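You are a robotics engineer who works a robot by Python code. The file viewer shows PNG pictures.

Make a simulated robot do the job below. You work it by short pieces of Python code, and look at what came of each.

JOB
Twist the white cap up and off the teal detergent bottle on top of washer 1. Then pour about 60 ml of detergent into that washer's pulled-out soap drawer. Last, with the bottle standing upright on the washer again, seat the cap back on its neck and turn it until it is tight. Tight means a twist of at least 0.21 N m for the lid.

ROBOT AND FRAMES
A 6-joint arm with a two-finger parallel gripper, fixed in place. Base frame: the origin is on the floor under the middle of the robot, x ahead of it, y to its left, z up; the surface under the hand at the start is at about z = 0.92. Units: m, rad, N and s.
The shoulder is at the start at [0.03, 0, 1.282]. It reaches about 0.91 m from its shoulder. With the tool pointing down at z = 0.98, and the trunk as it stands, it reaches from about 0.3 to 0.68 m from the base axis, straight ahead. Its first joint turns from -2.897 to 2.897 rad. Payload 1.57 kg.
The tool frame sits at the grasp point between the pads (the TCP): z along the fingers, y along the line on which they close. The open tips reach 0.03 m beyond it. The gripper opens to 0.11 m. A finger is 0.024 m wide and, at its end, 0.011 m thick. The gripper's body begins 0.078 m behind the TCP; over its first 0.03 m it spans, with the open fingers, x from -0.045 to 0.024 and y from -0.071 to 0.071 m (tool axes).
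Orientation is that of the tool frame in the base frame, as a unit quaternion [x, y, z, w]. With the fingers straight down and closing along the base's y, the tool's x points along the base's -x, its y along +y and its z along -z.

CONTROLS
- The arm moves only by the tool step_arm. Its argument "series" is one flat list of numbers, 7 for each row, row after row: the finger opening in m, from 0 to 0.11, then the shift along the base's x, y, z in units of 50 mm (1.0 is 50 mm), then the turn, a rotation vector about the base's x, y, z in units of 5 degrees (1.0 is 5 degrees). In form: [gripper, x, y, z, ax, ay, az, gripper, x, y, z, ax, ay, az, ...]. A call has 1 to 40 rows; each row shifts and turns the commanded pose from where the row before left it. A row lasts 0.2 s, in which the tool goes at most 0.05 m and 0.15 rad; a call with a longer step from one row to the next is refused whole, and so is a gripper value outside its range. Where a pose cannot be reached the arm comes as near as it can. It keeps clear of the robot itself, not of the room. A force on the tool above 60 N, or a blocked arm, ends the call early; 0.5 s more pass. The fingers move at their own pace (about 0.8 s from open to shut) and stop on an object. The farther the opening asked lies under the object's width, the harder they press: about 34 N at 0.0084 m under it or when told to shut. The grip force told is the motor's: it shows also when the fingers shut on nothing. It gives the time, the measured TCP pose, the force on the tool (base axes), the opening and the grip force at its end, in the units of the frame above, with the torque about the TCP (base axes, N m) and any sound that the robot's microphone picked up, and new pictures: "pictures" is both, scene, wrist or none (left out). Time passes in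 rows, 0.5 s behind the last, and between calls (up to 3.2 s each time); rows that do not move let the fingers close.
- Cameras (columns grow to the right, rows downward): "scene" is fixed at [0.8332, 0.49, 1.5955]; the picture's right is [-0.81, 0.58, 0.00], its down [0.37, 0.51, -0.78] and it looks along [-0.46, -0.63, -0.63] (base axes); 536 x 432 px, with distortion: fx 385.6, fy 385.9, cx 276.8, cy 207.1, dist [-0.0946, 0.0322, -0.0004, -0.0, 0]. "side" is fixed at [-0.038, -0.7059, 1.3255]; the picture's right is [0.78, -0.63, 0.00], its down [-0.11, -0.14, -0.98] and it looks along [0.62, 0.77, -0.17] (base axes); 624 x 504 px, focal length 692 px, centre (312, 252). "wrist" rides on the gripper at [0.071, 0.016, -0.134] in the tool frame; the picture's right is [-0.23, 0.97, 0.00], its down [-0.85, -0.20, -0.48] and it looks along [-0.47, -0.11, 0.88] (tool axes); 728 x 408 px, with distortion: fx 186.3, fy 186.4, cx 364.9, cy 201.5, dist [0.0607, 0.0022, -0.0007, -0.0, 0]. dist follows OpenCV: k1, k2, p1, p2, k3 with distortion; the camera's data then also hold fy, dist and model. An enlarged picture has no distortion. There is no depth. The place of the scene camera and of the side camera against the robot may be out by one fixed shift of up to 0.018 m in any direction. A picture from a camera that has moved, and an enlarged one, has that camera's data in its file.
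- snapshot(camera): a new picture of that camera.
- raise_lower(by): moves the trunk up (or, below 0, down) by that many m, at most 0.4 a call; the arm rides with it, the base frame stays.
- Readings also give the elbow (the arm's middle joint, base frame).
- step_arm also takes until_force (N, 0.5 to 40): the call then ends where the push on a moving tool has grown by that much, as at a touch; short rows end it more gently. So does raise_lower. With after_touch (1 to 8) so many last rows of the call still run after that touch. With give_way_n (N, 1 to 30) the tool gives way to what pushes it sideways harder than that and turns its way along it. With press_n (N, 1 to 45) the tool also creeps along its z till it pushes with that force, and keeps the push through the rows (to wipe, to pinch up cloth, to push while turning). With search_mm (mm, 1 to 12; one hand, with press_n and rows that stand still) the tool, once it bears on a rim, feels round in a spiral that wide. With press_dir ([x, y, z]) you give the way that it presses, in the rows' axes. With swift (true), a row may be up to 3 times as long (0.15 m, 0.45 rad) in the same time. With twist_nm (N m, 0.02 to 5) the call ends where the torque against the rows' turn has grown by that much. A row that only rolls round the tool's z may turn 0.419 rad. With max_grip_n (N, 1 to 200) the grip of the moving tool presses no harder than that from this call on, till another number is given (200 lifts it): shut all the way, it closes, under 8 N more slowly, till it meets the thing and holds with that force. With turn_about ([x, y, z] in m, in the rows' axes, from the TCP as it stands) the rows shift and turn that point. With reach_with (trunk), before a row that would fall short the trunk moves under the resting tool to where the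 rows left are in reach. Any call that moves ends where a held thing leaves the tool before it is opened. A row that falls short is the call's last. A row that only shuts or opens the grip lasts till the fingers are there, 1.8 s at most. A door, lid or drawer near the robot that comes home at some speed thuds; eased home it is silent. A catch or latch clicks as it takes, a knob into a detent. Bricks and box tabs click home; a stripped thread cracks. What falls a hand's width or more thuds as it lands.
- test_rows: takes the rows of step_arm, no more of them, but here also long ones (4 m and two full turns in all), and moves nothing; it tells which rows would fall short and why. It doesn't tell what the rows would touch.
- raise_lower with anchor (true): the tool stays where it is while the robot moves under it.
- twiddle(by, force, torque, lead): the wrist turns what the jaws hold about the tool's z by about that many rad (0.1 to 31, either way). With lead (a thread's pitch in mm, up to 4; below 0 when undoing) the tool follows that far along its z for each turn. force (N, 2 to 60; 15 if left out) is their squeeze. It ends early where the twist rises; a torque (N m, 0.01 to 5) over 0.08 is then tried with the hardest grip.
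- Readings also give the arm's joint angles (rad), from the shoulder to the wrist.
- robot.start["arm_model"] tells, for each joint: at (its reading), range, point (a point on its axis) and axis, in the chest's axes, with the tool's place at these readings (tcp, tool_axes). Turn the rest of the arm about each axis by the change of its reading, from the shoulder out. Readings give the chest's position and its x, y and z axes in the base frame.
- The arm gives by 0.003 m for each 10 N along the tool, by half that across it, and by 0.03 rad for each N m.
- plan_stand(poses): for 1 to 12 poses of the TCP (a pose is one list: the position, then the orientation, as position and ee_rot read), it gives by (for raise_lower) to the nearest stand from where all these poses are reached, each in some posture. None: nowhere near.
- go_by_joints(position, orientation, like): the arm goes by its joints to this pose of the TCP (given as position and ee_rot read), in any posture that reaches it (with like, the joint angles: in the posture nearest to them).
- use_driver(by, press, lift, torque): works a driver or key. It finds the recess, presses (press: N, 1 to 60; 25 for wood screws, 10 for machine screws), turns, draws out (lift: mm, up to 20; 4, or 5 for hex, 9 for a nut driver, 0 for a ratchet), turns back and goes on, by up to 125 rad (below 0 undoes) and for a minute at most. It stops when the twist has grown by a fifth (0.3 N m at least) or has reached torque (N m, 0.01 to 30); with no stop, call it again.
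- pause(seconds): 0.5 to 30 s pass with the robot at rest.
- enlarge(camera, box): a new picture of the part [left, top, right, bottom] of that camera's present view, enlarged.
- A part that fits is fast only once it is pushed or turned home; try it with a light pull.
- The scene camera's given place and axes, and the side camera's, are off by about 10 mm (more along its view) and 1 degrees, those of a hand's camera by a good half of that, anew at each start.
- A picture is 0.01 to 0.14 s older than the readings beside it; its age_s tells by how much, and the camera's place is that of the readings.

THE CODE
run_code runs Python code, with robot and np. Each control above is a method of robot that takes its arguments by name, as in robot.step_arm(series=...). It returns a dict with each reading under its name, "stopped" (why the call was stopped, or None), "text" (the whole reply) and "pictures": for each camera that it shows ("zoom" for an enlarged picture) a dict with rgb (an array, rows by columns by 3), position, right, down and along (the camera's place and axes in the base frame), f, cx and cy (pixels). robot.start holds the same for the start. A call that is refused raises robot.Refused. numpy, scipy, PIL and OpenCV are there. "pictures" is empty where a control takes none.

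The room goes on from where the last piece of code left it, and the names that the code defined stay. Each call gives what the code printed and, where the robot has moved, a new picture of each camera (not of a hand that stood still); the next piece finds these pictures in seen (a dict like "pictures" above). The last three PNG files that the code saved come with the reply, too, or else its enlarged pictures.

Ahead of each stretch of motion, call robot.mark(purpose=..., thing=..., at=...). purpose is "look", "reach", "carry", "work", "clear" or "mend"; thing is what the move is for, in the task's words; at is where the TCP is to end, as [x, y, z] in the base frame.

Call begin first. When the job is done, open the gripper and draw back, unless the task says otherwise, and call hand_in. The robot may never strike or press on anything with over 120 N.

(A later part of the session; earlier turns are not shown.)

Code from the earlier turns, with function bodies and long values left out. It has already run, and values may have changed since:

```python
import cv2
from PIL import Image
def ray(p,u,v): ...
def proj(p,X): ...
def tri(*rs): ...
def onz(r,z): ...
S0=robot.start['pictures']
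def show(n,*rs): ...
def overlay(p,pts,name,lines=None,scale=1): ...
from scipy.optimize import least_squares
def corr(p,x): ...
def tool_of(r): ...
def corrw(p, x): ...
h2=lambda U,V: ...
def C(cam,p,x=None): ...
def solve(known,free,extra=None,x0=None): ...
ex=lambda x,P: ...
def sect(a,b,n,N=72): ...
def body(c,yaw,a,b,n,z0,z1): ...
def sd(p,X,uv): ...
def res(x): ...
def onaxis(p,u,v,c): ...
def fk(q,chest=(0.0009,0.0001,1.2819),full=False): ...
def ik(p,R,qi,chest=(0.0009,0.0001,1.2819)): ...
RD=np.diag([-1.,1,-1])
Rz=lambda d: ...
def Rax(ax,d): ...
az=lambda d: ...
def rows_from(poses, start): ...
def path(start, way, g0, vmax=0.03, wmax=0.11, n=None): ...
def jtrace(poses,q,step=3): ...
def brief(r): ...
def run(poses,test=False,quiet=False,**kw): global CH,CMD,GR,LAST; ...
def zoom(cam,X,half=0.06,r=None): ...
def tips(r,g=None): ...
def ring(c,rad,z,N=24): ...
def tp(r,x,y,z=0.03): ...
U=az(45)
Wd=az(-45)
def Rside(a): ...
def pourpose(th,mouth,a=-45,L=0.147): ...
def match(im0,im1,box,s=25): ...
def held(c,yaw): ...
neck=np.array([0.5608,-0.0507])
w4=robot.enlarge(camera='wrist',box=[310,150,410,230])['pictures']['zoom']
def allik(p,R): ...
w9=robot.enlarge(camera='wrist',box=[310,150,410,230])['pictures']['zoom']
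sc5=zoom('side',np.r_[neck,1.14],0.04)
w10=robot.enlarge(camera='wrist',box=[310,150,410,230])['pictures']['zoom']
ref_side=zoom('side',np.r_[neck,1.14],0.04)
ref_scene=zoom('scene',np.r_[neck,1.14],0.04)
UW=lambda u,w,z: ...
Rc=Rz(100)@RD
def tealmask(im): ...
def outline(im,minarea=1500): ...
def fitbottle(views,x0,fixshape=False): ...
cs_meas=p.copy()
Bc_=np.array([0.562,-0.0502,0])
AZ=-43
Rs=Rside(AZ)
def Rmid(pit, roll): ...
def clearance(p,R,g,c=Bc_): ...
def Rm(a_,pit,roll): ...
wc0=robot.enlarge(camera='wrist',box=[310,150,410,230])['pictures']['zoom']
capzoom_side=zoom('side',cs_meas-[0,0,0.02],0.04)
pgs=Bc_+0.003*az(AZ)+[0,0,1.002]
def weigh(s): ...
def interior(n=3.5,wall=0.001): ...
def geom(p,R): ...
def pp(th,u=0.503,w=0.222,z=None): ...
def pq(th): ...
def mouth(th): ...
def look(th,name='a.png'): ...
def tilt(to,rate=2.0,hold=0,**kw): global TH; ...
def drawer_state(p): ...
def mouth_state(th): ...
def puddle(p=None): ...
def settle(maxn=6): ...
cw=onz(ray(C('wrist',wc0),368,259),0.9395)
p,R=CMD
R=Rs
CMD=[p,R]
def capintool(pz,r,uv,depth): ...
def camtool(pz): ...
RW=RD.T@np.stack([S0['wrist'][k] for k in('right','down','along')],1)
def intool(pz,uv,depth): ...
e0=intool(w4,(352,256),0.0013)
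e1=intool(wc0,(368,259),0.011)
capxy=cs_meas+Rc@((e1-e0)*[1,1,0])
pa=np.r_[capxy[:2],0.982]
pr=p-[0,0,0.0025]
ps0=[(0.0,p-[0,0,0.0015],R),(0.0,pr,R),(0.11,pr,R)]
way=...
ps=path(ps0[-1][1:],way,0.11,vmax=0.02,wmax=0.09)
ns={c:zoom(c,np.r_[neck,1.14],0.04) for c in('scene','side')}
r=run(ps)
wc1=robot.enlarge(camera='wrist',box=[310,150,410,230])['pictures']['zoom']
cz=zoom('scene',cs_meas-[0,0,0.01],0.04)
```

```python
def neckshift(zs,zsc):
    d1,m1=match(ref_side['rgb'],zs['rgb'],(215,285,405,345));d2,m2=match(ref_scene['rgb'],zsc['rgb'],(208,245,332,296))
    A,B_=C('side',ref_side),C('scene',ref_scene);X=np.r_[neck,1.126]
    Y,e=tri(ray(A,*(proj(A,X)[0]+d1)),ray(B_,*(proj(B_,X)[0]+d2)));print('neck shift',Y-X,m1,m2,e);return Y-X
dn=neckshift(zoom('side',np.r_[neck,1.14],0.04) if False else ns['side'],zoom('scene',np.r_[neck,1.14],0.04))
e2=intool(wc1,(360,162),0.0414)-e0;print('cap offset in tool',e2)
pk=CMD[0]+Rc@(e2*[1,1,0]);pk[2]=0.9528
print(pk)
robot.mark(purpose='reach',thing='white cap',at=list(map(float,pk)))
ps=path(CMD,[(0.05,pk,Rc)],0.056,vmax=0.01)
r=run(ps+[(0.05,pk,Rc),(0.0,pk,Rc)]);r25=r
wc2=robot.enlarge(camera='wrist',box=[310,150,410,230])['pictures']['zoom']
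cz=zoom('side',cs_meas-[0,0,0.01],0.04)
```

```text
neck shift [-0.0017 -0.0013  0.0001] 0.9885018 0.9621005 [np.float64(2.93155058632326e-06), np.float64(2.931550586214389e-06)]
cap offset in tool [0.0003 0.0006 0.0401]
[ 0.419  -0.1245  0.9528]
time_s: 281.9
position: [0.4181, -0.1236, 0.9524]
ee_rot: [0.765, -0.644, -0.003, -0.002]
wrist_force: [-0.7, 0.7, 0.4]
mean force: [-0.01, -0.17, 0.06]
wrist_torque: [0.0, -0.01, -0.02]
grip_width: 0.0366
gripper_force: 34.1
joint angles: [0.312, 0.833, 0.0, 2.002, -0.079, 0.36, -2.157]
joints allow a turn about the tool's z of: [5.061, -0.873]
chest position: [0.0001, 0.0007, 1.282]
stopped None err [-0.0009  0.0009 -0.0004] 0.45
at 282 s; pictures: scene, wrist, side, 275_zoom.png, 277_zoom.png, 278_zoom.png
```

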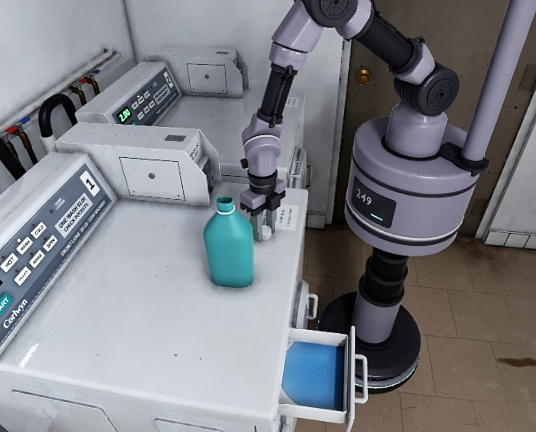

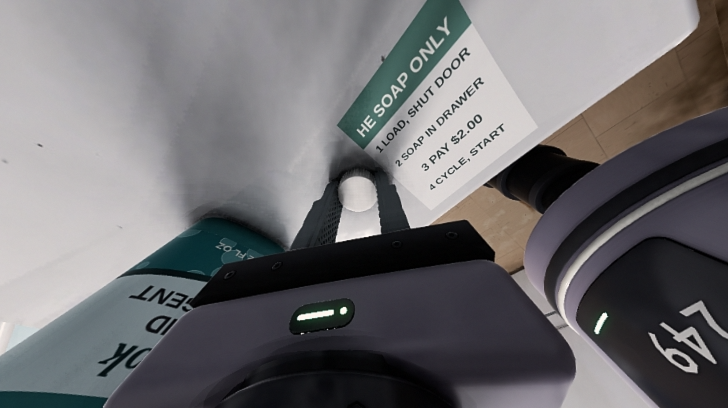

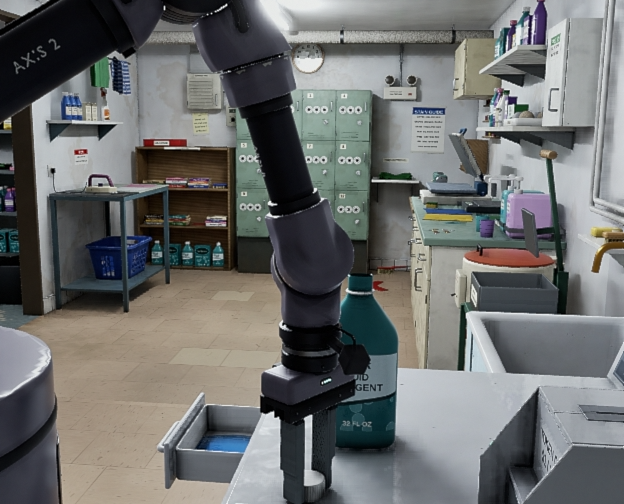

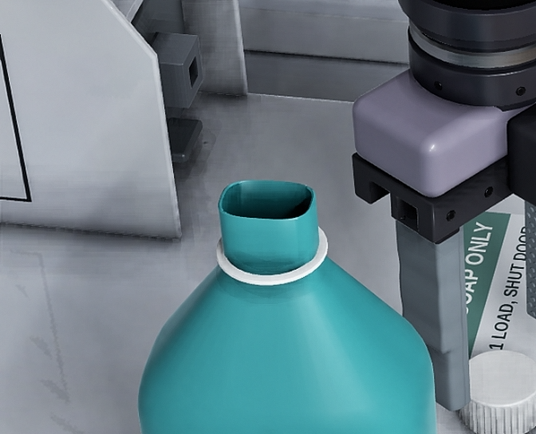

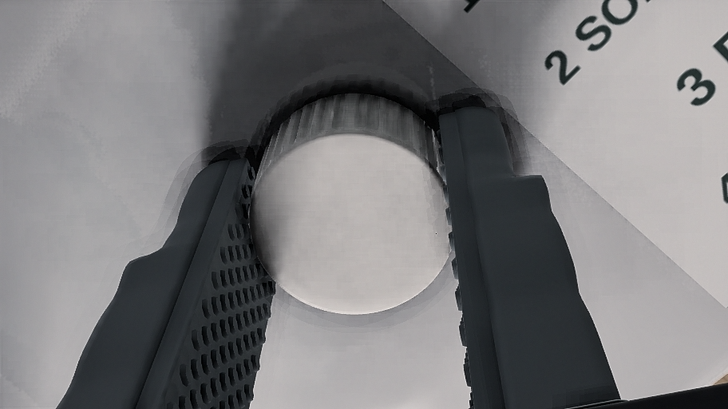

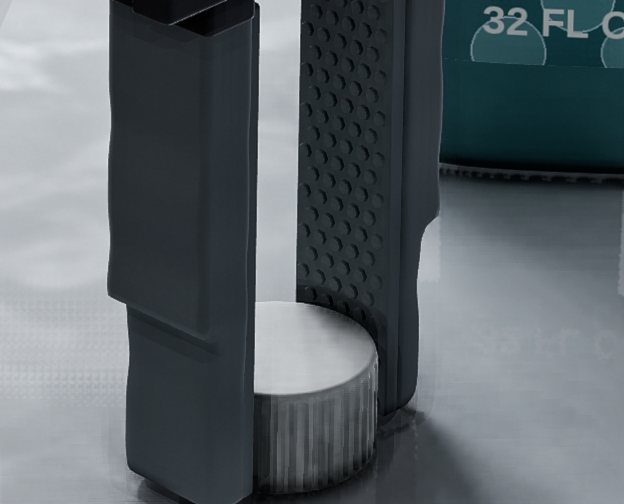

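```python
print(intool(wc2,(352,223),0.0129)-e0)
neck2=np.array([0.5612,-0.0512])+dn[:2]
Rn=Rz(135)@RD;ph=np.r_[neck2,1.1865]
way=[(0.0,UW(0.212,0.388,1.09),Rz(105)@RD),(0.0,UW(0.285,0.41,1.198),Rz(124)@RD),(0.0,ph,Rn)]
ps=path(CMD,way,0.0,vmax=0.026)
for g,p_,R_ in ps[6:]: print(round(float(np.linalg.norm(p_[:2]-neck2)),3),round(float(p_[2]-0.0324),3),end=' | ')
run(ps,test=True)
robot.mark(purpose='carry',thing='white cap',at=list(map(float,ph)))
r=run(ps);r26=r
h={c:zoom(c,np.r_[neck,1.14],0.04) for c in('scene','side')}
wc3=robot.enlarge(camera='wrist',box=[310,150,410,230])['pictures']['zoom']
up=lambda im:cv2.resize(im,None,fx=2,fy=2,interpolation=cv2.INTER_CUBIC)
Image.fromarray(np.hstack([up(ref_side['rgb'][:400,160:460]),up(h['side']['rgb'][:400,160:460])])).save('a.png')
Image.fromarray(np.hstack([up(ref_scene['rgb'][:400,130:430]),up(h['scene']['rgb'][:400,130:430])])).save('b.png')
Image.fromarray(np.hstack([w10['rgb'],wc3['rgb']])).save('c.png')
```

```text
[ 0.0005 -0.0002  0.0116]
0.153 1.058 | 0.148 1.082 | 0.137 1.108 | 0.122 1.133 | 0.104 1.153 | 0.086 1.164 | 0.067 1.166 | 0.045 1.164 | 0.023 1.161 | 0.008 1.157 | 0.0 1.154 | every row is in reach
time_s: 285.7
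position: [0.5609, -0.052, 1.187]
ee_rot: [0.922, -0.386, -0.002, 0.0]
wrist_force: [-0.2, 0.5, 0.7]
wrist_torque: [0.02, 0.0, -0.02]
grip_width: 0.0366
gripper_force: 33.6
joint angles: [0.098, 0.634, 0.0, 1.393, -0.37, 1.319, -2.819]
joints allow a turn about the tool's z of: [5.76, -0.175]
chest position: [0.0002, 0.0007, 1.282]
stopped None err [0.0014 0.0005 0.0005] 0.49
at 286 s; pictures: scene, wrist, side, a.png, b.png, c.png
```

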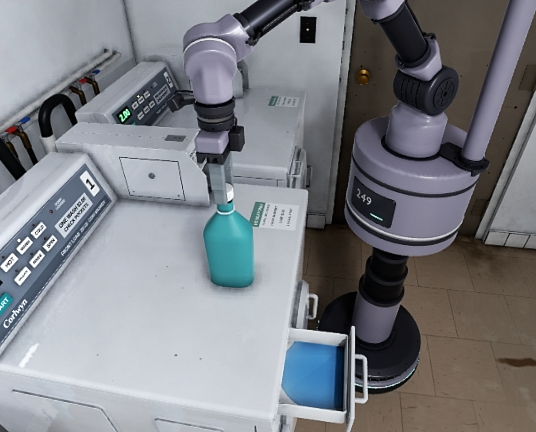

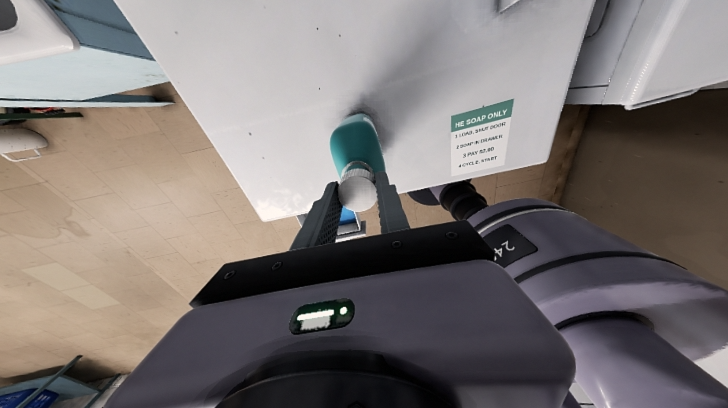

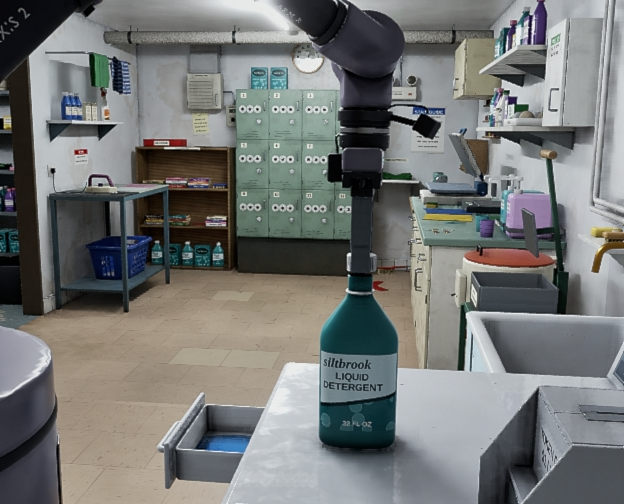

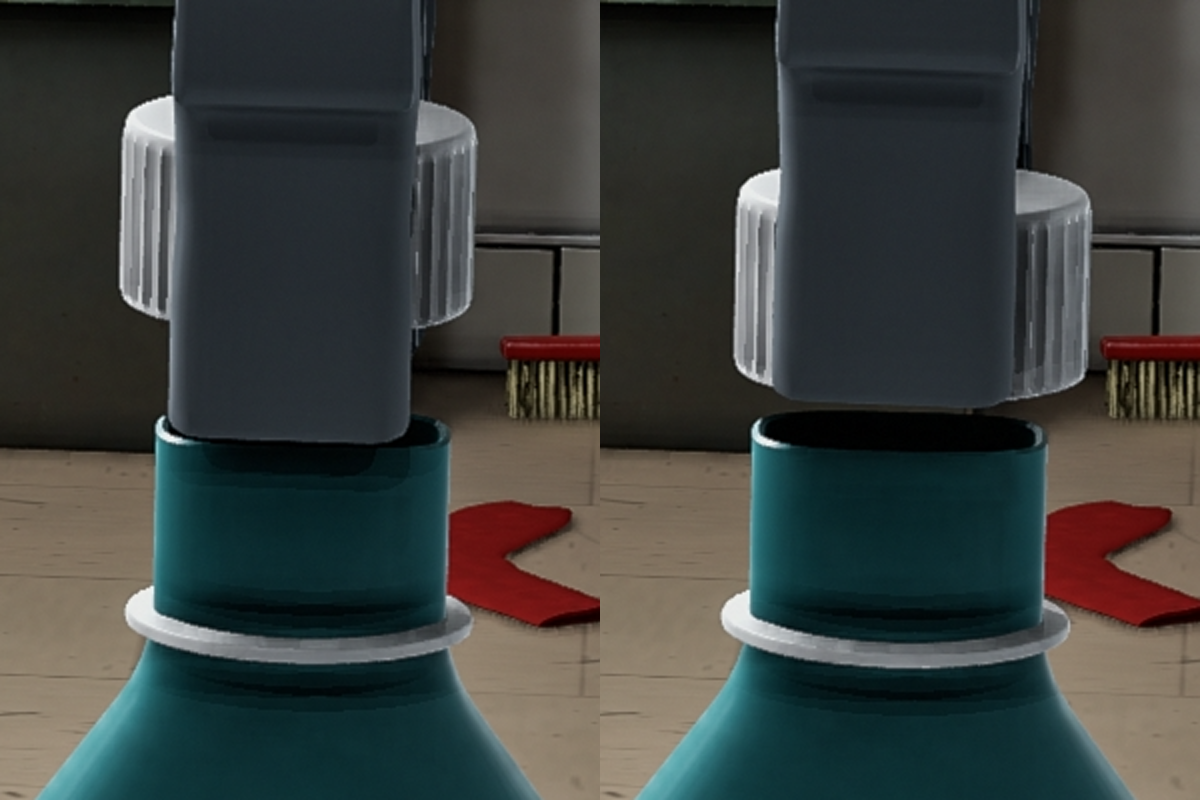

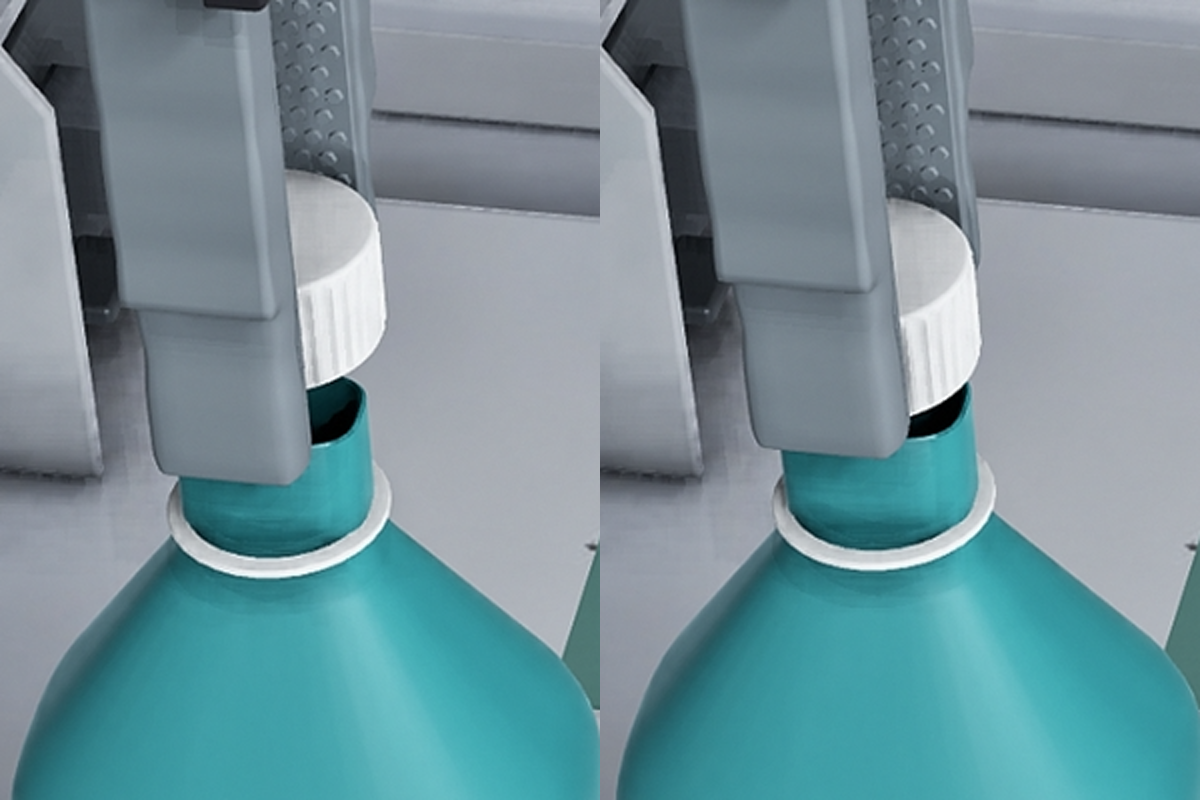

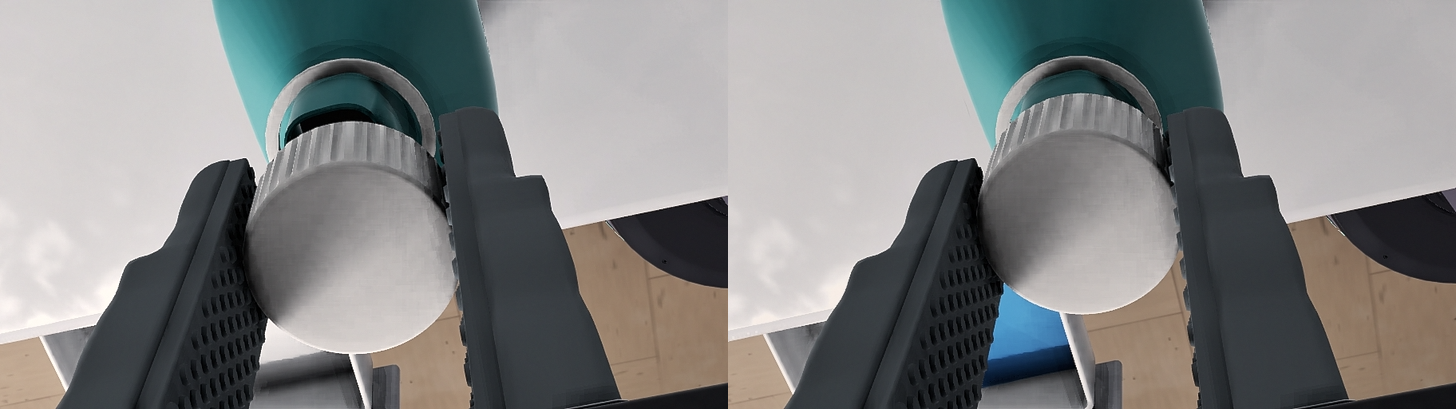

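```python
def fitcircle(pz,pts,depth):
    X=np.array([intool(pz,uv,depth)[:2] for uv in pts])
    s=least_squares(lambda x:np.linalg.norm(X-x[:2],axis=1)-x[2],[0,0,0.019]);return s.x
rc=fitcircle(wc3,[(266,138),(273,103),(300,73),(352,56),(400,71),(425,98),(433,122)],0.0605)
cc=fitcircle(wc3,[(253,215),(270,270),(310,305),(355,314),(405,301),(440,266),(449,225),(405,145),(345,131),(290,152)],0.0135)
print(rc,cc,rc-cc)
dW=Rn@np.r_[(rc-cc)[:2],0];print('wrist says move',dW, dW@U,dW@Wd)
mv=-0.0013*np.array([0.778,-0.628,0])+U*np.clip(dW@U,-0.001,0.001)
p=CMD[0]+mv;print(mv)
robot.mark(purpose='carry',thing='white cap',at=list(map(float,np.r_[p[:2],1.167])))
ps=[(0.0,p-[0,0,0.001],Rn)]+[(0.0,p-[0,0,0.001+0.002*k],Rn) for k in range(1,13)]
r=run(ps,until_force=4);r27=r
h2_={c:zoom(c,np.r_[neck,1.14],0.04) for c in('scene','side')}
wc4=robot.enlarge(camera='wrist',box=[310,150,410,230])['pictures']['zoom']
Image.fromarray(np.hstack([up(sc5['rgb'][:400,160:460]),up(h2_['side']['rgb'][:400,160:460])])).save('a.png')
Image.fromarray(np.hstack([h2_['scene']['rgb'][:409],wc4['rgb']])).save('b.png')
```

```text
[-0.0011 -0.0007  0.0189] [-0.0002  0.0012  0.018 ] [-0.001  -0.0019  0.0009]
wrist says move [0.0007 0.002  0.    ] 0.00190882675570862 -0.0009596338244474583
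[-0.0003  0.0015  0.    ]
time_s: 287.6
position: [0.5599, -0.0512, 1.1787]
ee_rot: [0.922, -0.386, 0.0, 0.0]
wrist_force: [-1.5, -0.6, 0.9]
wrist_torque: [0.03, -0.05, 0.03]
grip_width: 0.0366
gripper_force: 34.0
joint angles: [0.096, 0.637, 0.0, 1.412, -0.36, 1.285, -2.803]
joints allow a turn about the tool's z of: [5.76, -0.175]
chest position: [0.0, 0.0007, 1.282]
stopped in row 7: the force on the tool changed by as much as was asked; the commanded pose now lies on the row's line, as far along as the tool got
stopped stopped in row 7: the force on the tool changed by as much as was asked; the commanded pose now lies on the row's line, as far along as the tool got err [ 0.0007 -0.0002  0.0172] 0.43
at 288 s; pictures: scene, wrist, side, a.png, b.png
```

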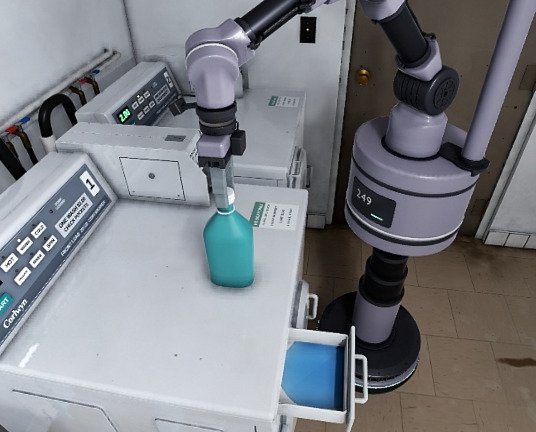

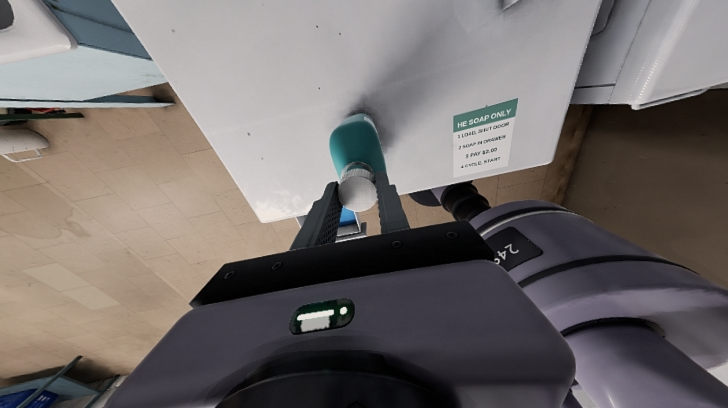

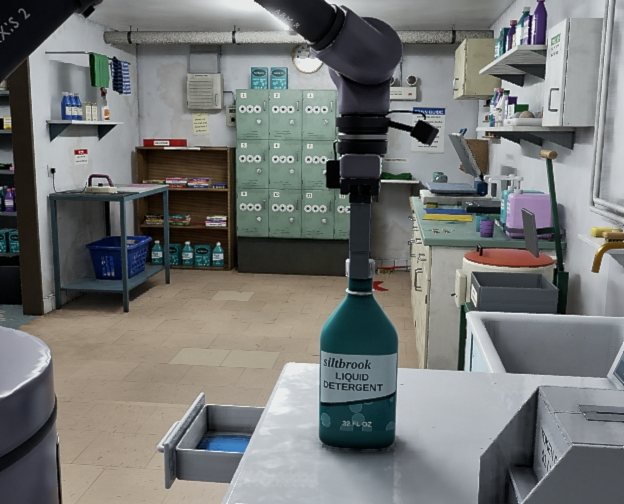

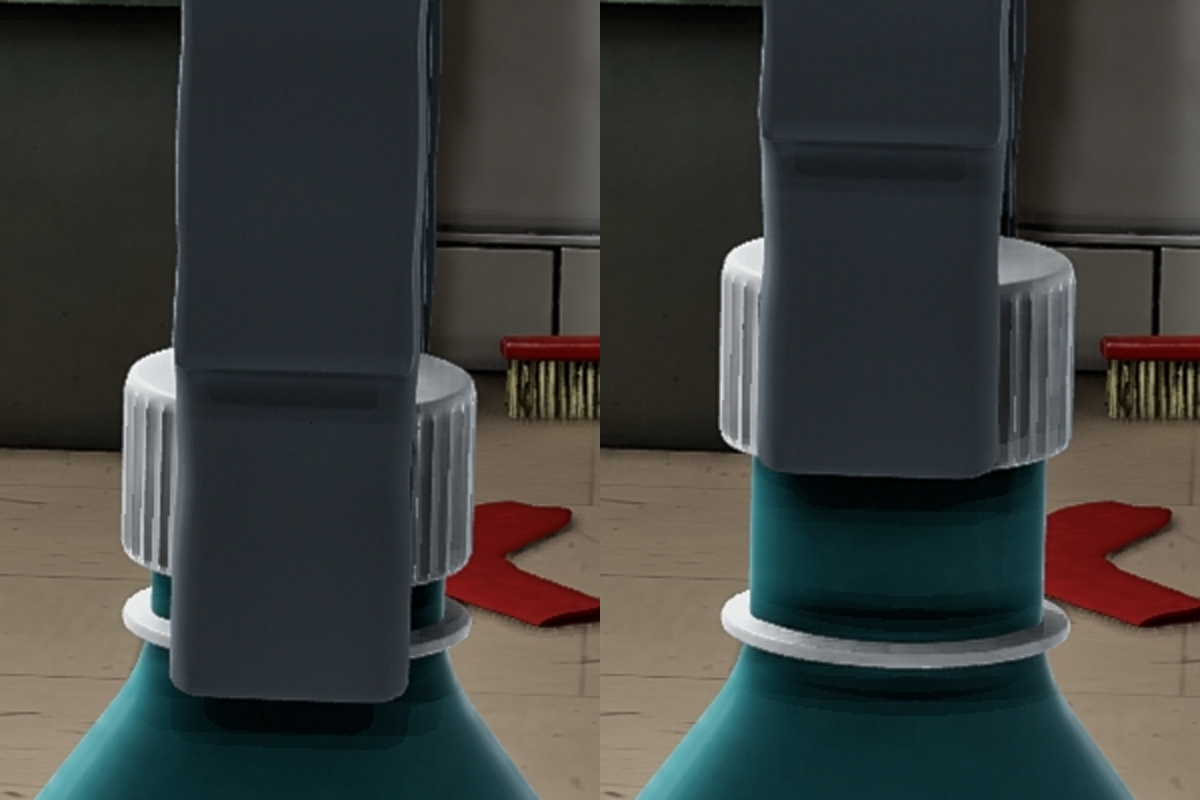

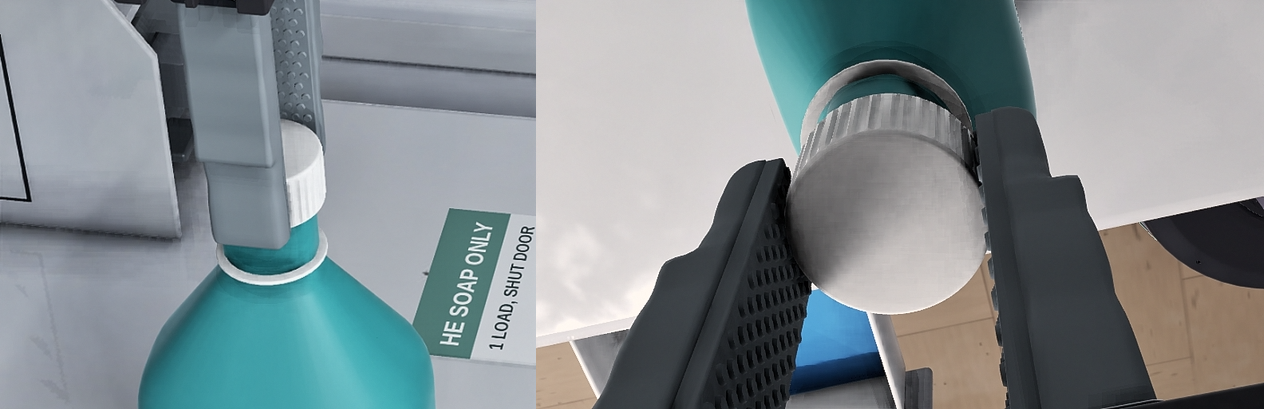

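```python
def crop(pz): return cv2.resize(pz['rgb'][30:200,240:470],None,fx=3,fy=3,interpolation=cv2.INTER_CUBIC)
def circ_px(pz,c,depth,rad):
    t=np.linspace(0,2*np.pi,48,endpoint=False);return proj(camtool(pz),np.c_[c[0]+rad*np.cos(t),c[1]+rad*np.sin(t),np.full(48,depth)])
def edgefit(pz,c0,depth,rad,amin=-75,amax=75,sign=1,win=0.0022):
    g=cv2.GaussianBlur(pz['rgb'][...,0].astype(np.float32),(3,3),0);pts=[]
    from scipy.ndimage import map_coordinates
    for a_ in np.radians(np.arange(amin,amax+1,5)):
        rr=np.linspace(rad-win,rad+win,60);X=np.c_[c0[0]+rr*np.cos(a_),c0[1]+rr*np.sin(a_),np.full(60,depth)];uv=proj(camtool(pz),X)
        v=map_coordinates(g,[uv[:,1],uv[:,0]],order=1);k=np.argmax(-sign*np.gradient(v));pts.append(X[k,:2])
    X=np.array(pts);s=least_squares(lambda x:np.r_[np.linalg.norm(X-x[:2],axis=1)-x[2]],[*c0,rad],loss='soft_l1',f_scale=0.0001);return s.x,np.abs(s.fun).mean()
for n,pz,zt in (('on neck w9',w9,1.1555),('lifted w10',w10,1.1829),('hover',wc3,1.187),('now',wc4,1.1787)):
    print(n,'ring',edgefit(pz,[0,0.001],zt-1.126,0.0187,-60,60))
print('cap w9',fitcircle(w9,[(245,245),(262,305),(305,343),(355,353),(405,339),(445,298),(455,255)],0.0015))
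print('cap now',fitcircle(wc4,[(253,215),(270,270),(310,305),(355,314),(405,301),(440,266),(449,225)],0.0135))
Image.fromarray(np.hstack([crop(w9),crop(wc4)])).save('a.png')
print(robot.pause(seconds=1)['text'])
```

```text
on neck w9 ring (array([-0.0009,  0.0008,  0.0183]), np.float64(0.00019698928341746415))
lifted w10 ring (array([-0.0001, -0.0005,  0.0186]), np.float64(4.2564704086075766e-05))
hover ring (array([-0.0008, -0.0006,  0.0187]), np.float64(4.09444165363583e-05))
now ring (array([ 0.0008, -0.    ,  0.0186]), np.float64(4.194773283822381e-05))
cap w9 [-0.0013  0.0009  0.0177]
cap now [-0.0007  0.001   0.0176]
time_s: 288.6
position: [0.5599, -0.0512, 1.1787]
ee_rot: [0.922, -0.386, -0.001, 0.0]
wrist_force: [0.1, -0.4, 0.8]
mean force: [-0.22, -0.01, 0.42]
wrist_torque: [0.02, 0.01, -0.02]
grip_width: 0.0366
gripper_force: 33.9
joint angles: [0.096, 0.637, 0.0, 1.412, -0.36, 1.285, -2.803]
elbow: [0.264, -0.021, 1.5375]
trunk travel left (down, up): [-0.275, 0.315]
chest position: [0.0001, 0.0007, 1.282]
chest axes: [[1.0, 0.0, 0.0], [0.0, 1.0, 0.0], [0.0, 0.0, 1.0]]
at 289 s; pictures: scene, wrist, side, a.png
```

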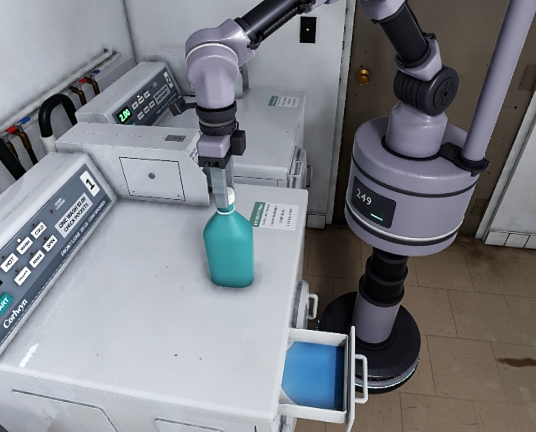

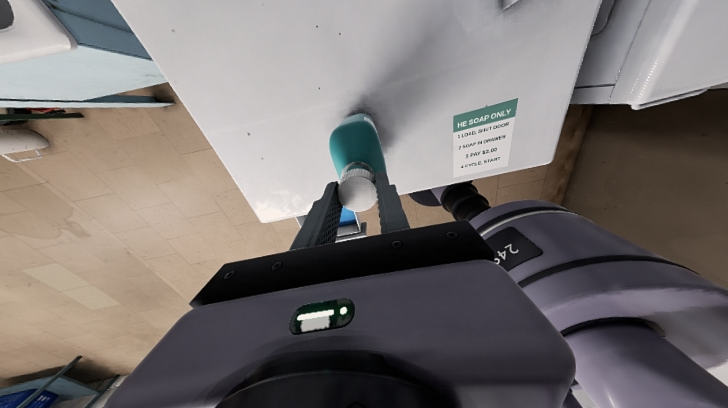

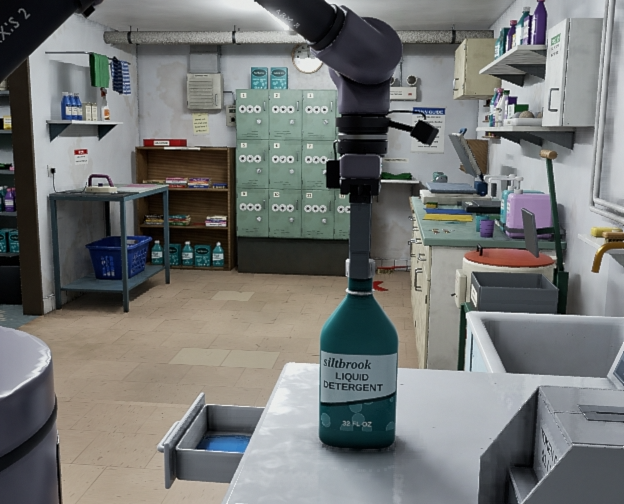

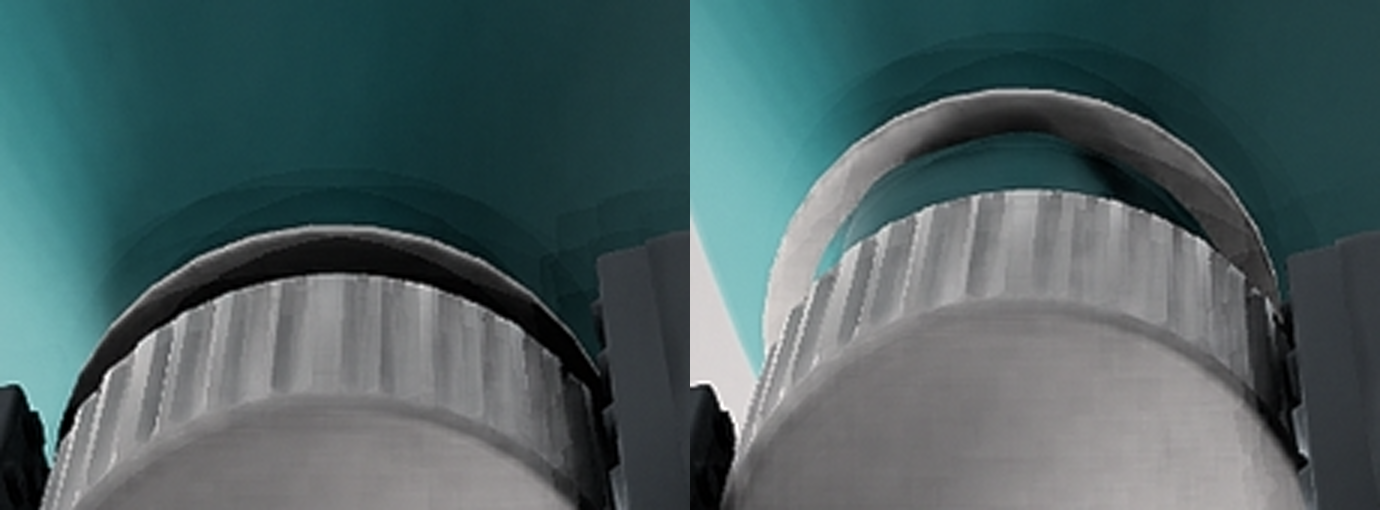

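```python
p=CMD[0].copy();CMD=[p.copy(),Rn];p=p+0.001*U
robot.mark(purpose='carry',thing='white cap',at=list(map(float,np.r_[p[:2],1.167])))
ps=[(0.0,p+[0,0,0.0003],Rn)]+[(0.0,p-[0,0,0.0015*k],Rn) for k in range(1,12)]
r=run(ps,until_force=5);r28=r
h3={c:zoom(c,np.r_[neck,1.14],0.04) for c in('scene','side')}
wc5=robot.enlarge(camera='wrist',box=[310,150,410,230])['pictures']['zoom']
Image.fromarray(np.hstack([up(sc5['rgb'][:400,160:460]),up(h3['side']['rgb'][:400,160:460])])).save('a.png')
Image.fromarray(np.hstack([h3['scene']['rgb'][:409],wc5['rgb']])).save('b.png')
```

```text
time_s: 289.9
position: [0.5604, -0.05, 1.1787]
ee_rot: [0.922, -0.386, 0.0, 0.0]
wrist_force: [0.2, -0.2, 1.1]
wrist_torque: [-0.03, -0.02, 0.02]
grip_width: 0.0366
gripper_force: 34.0
joint angles: [0.094, 0.639, 0.0, 1.41, -0.36, 1.286, -2.801]
joints allow a turn about the tool's z of: [5.76, -0.175]
chest position: [-0.0001, 0.0007, 1.2819]
stopped in row 4: the force on the tool changed by as much as was asked; the commanded pose now lies on the row's line, as far along as the tool got
stopped stopped in row 4: the force on the tool changed by as much as was asked; the commanded pose now lies on the row's line, as far along as the tool got err [-0.0002  0.0005  0.0165] 0.43
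at 290 s; pictures: scene, wrist, side, a.png, b.png
```

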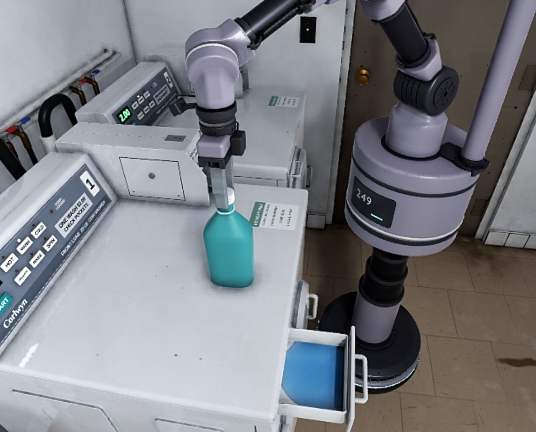

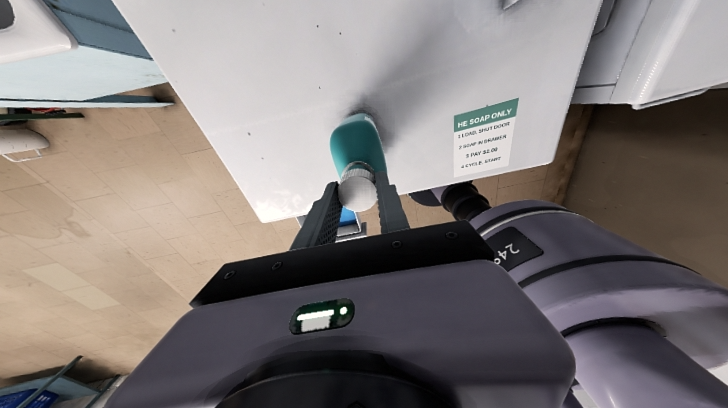

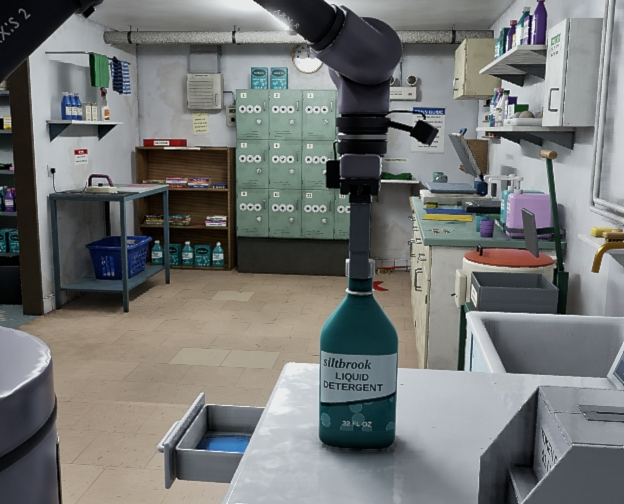

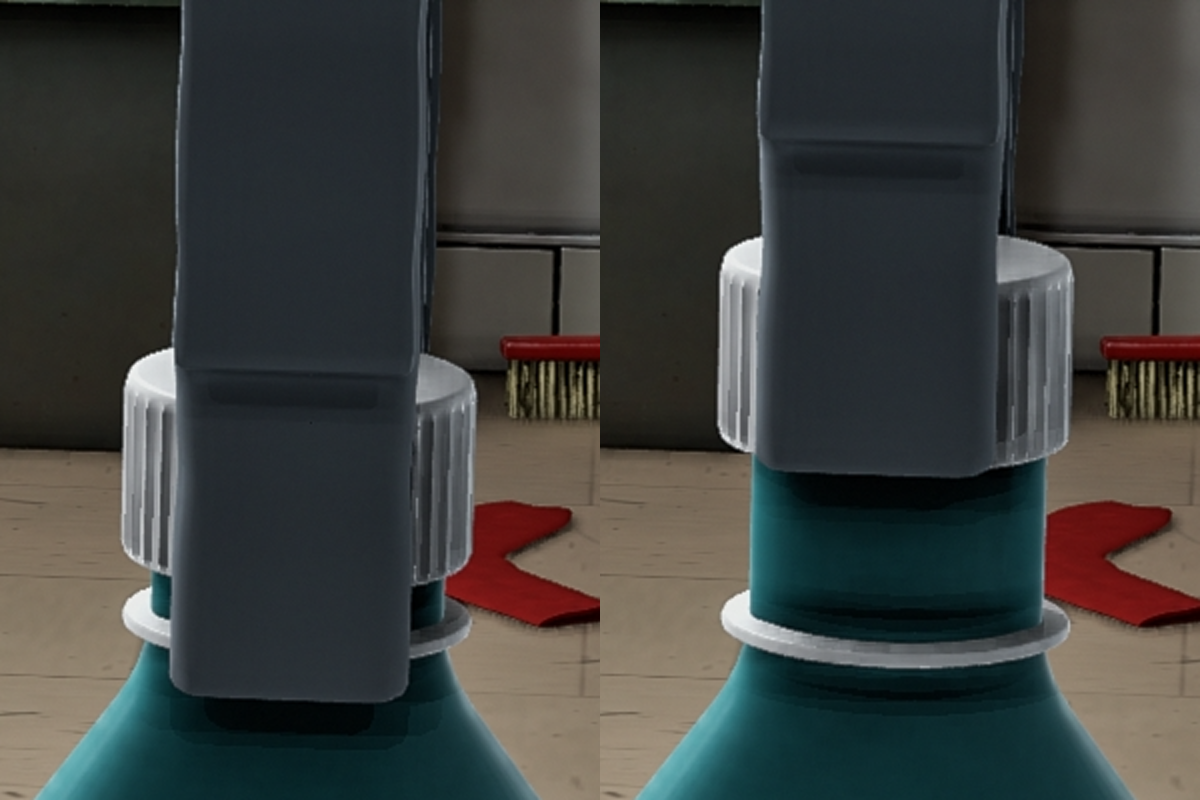

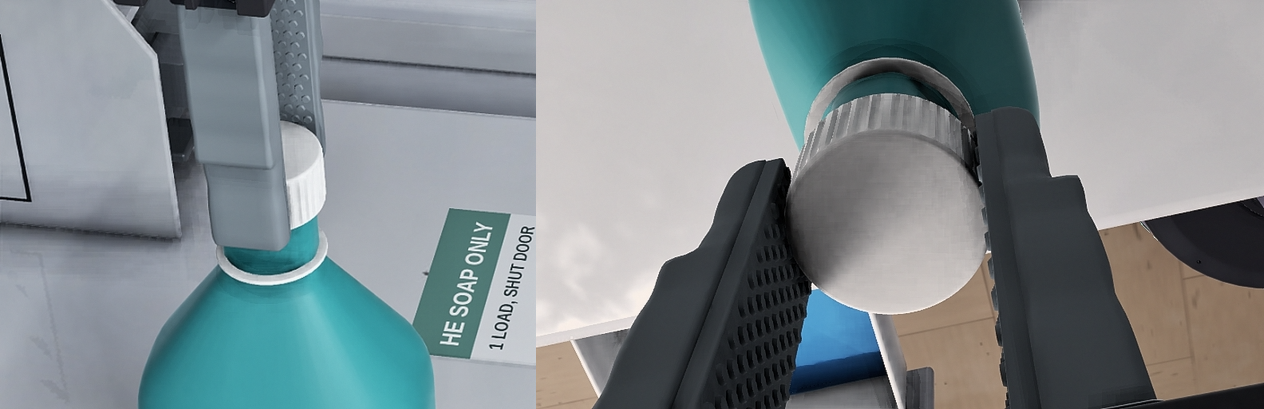

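```python
print('ring',edgefit(wc5,[0,0.001],1.1787-1.126,0.0187,-60,60))
p=CMD[0].copy();CMD=[p.copy(),Rn]
robot.mark(purpose='work',thing='white cap',at=list(map(float,np.r_[p[:2],1.167])))
r=run([(0.0,p,Rn)]*3,press_n=7,search_mm=2.5);r29=r
h4={c:zoom(c,np.r_[neck,1.14],0.04) for c in('scene','side')}
wc6=robot.enlarge(camera='wrist',box=[310,150,410,230])['pictures']['zoom']
Image.fromarray(np.hstack([up(sc5['rgb'][:400,160:460]),up(h4['side']['rgb'][:400,160:460])])).save('a.png')
Image.fromarray(np.hstack([h4['scene']['rgb'][:409],wc6['rgb']])).save('b.png')
```

```text
ring (array([0.001 , 0.0009, 0.0186]), np.float64(3.934673075446205e-05))
time_s: 293.6
position: [0.5604, -0.0522, 1.1663]
ee_rot: [0.923, -0.384, -0.002, -0.003]
wrist_force: [-1.5, 1.3, 0.7]
mean force: [0.42, 0.15, 3.82]
wrist_torque: [0.02, -0.01, 0.04]
grip_width: 0.0366
gripper_force: 33.8
joint angles: [0.101, 0.66, 0.0, 1.417, -0.34, 1.257, -2.805]
joints allow a turn about the tool's z of: [5.76, -0.175]
the tool went since the first touch: [0.0009, -0.0013, -0.0131]
chest position: [-0.0002, 0.0008, 1.2819]
stopped in row 3: it sank and bears again, or is held from two sides; the commanded pose is now the measured one
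stopped stopped in row 3: it sank and bears again, or is held from two sides; the commanded pose is now the measured one err [ 0.     -0.0022 -0.0124] 0.45
at 294 s; pictures: scene, wrist, side, a.png, b.png
```

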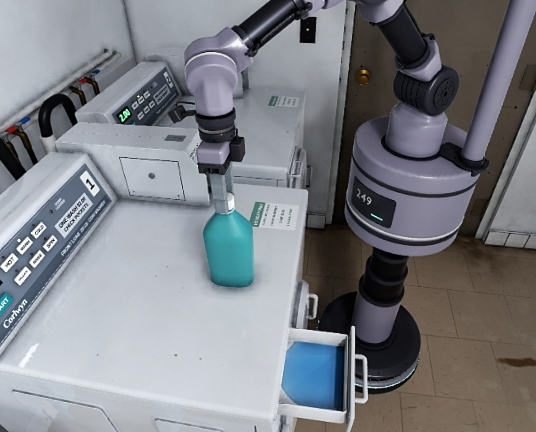

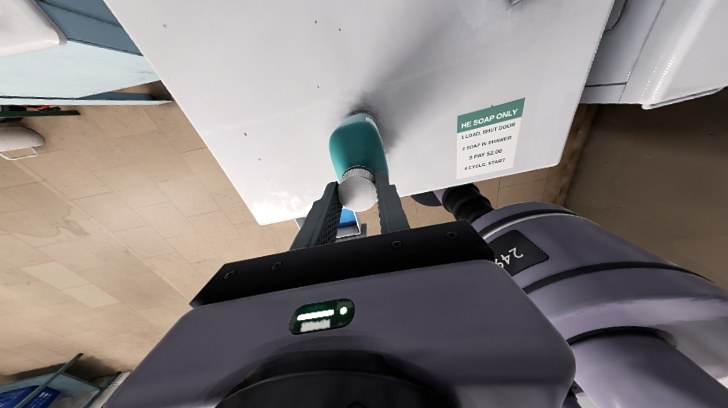

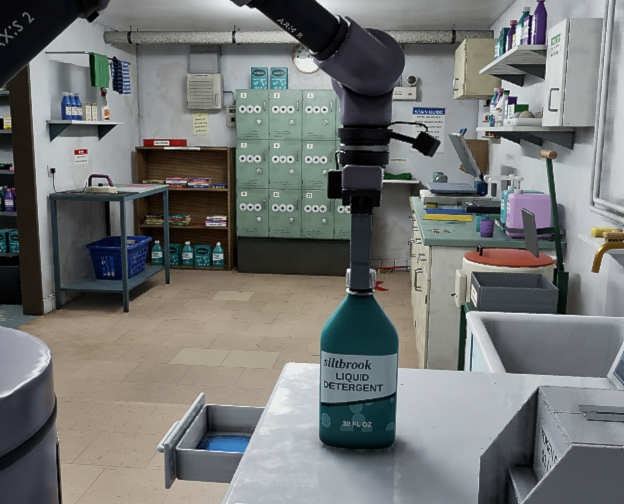

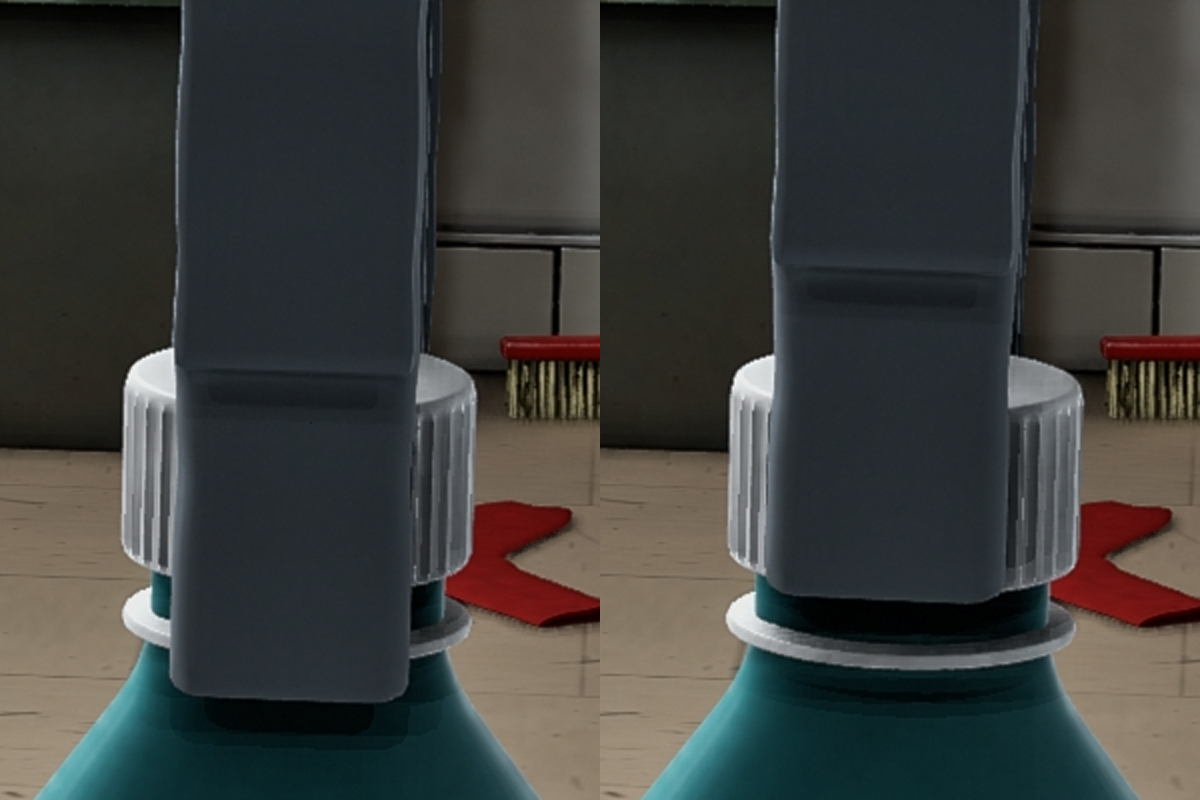

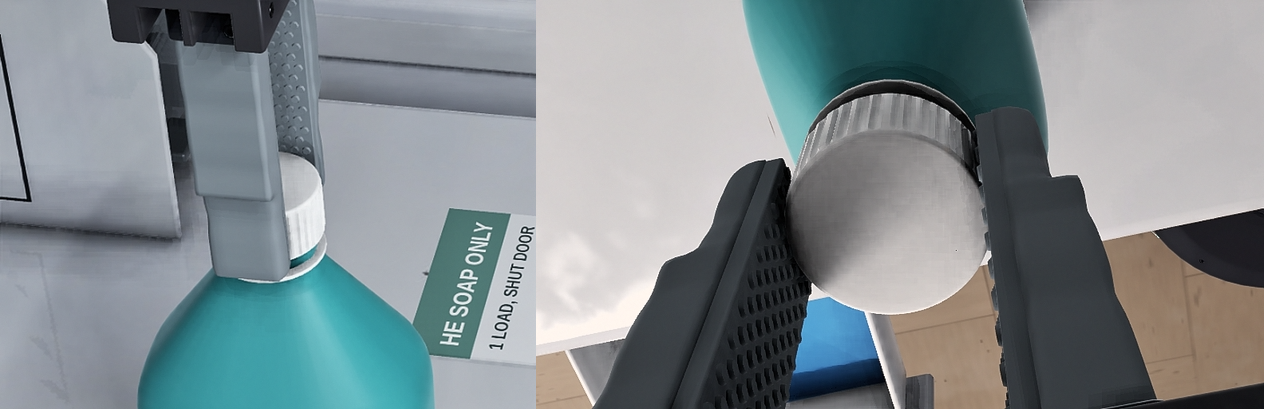

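```python
p,R=CMD;R=Rz(np.degrees(np.arctan2(-R[1,0],-R[0,0])))@RD;CMD=[p,R]
robot.mark(purpose='work',thing='white cap',at=list(map(float,p-[0,0,0.003])))
ang=np.cumsum([3,6,9]+[11.5]*18+[9]*4+[6]*9);print(ang[-1],len(ang))
r=run([(0.0,p,Rz(-a_)@R) for a_ in ang],press_n=8,twist_nm=0.15);r30=r
h5={c:zoom(c,np.r_[neck,1.14],0.04) for c in('scene','side')}
sb7=zoom('side',np.r_[neck,1.05],0.15)
wc7=robot.enlarge(camera='wrist',box=[310,150,410,230])['pictures']['zoom']
Image.fromarray(np.hstack([sb7['rgb'],h5['side']['rgb']])).save('a.png')
Image.fromarray(np.hstack([h5['scene']['rgb'][:409],wc7['rgb']])).save('b.png')
```

```text
315.0 34
time_s: 299.6
position: [0.5601, -0.0521, 1.164]
ee_rot: [0.889, 0.459, -0.003, -0.002]
wrist_force: [-0.9, -0.7, -0.1]
wrist_torque: [0.02, -0.01, 0.0]
grip_width: 0.0366
gripper_force: 33.8
joint angles: [0.096, 0.667, 0.0, 1.414, -0.351, 1.26, 1.744]
joints allow a turn about the tool's z of: [1.222, -4.712]
chest position: [-0.0001, 0.0007, 1.2819]
stopped in row 26: the torque grew by the amount asked; the commanded pose is now the measured one
stopped stopped in row 26: the torque grew by the amount asked; the commanded pose is now the measured one err [-0.0003  0.0001 -0.0023] 54.79
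at 300 s; pictures: scene, wrist, side, a.png, b.png
```

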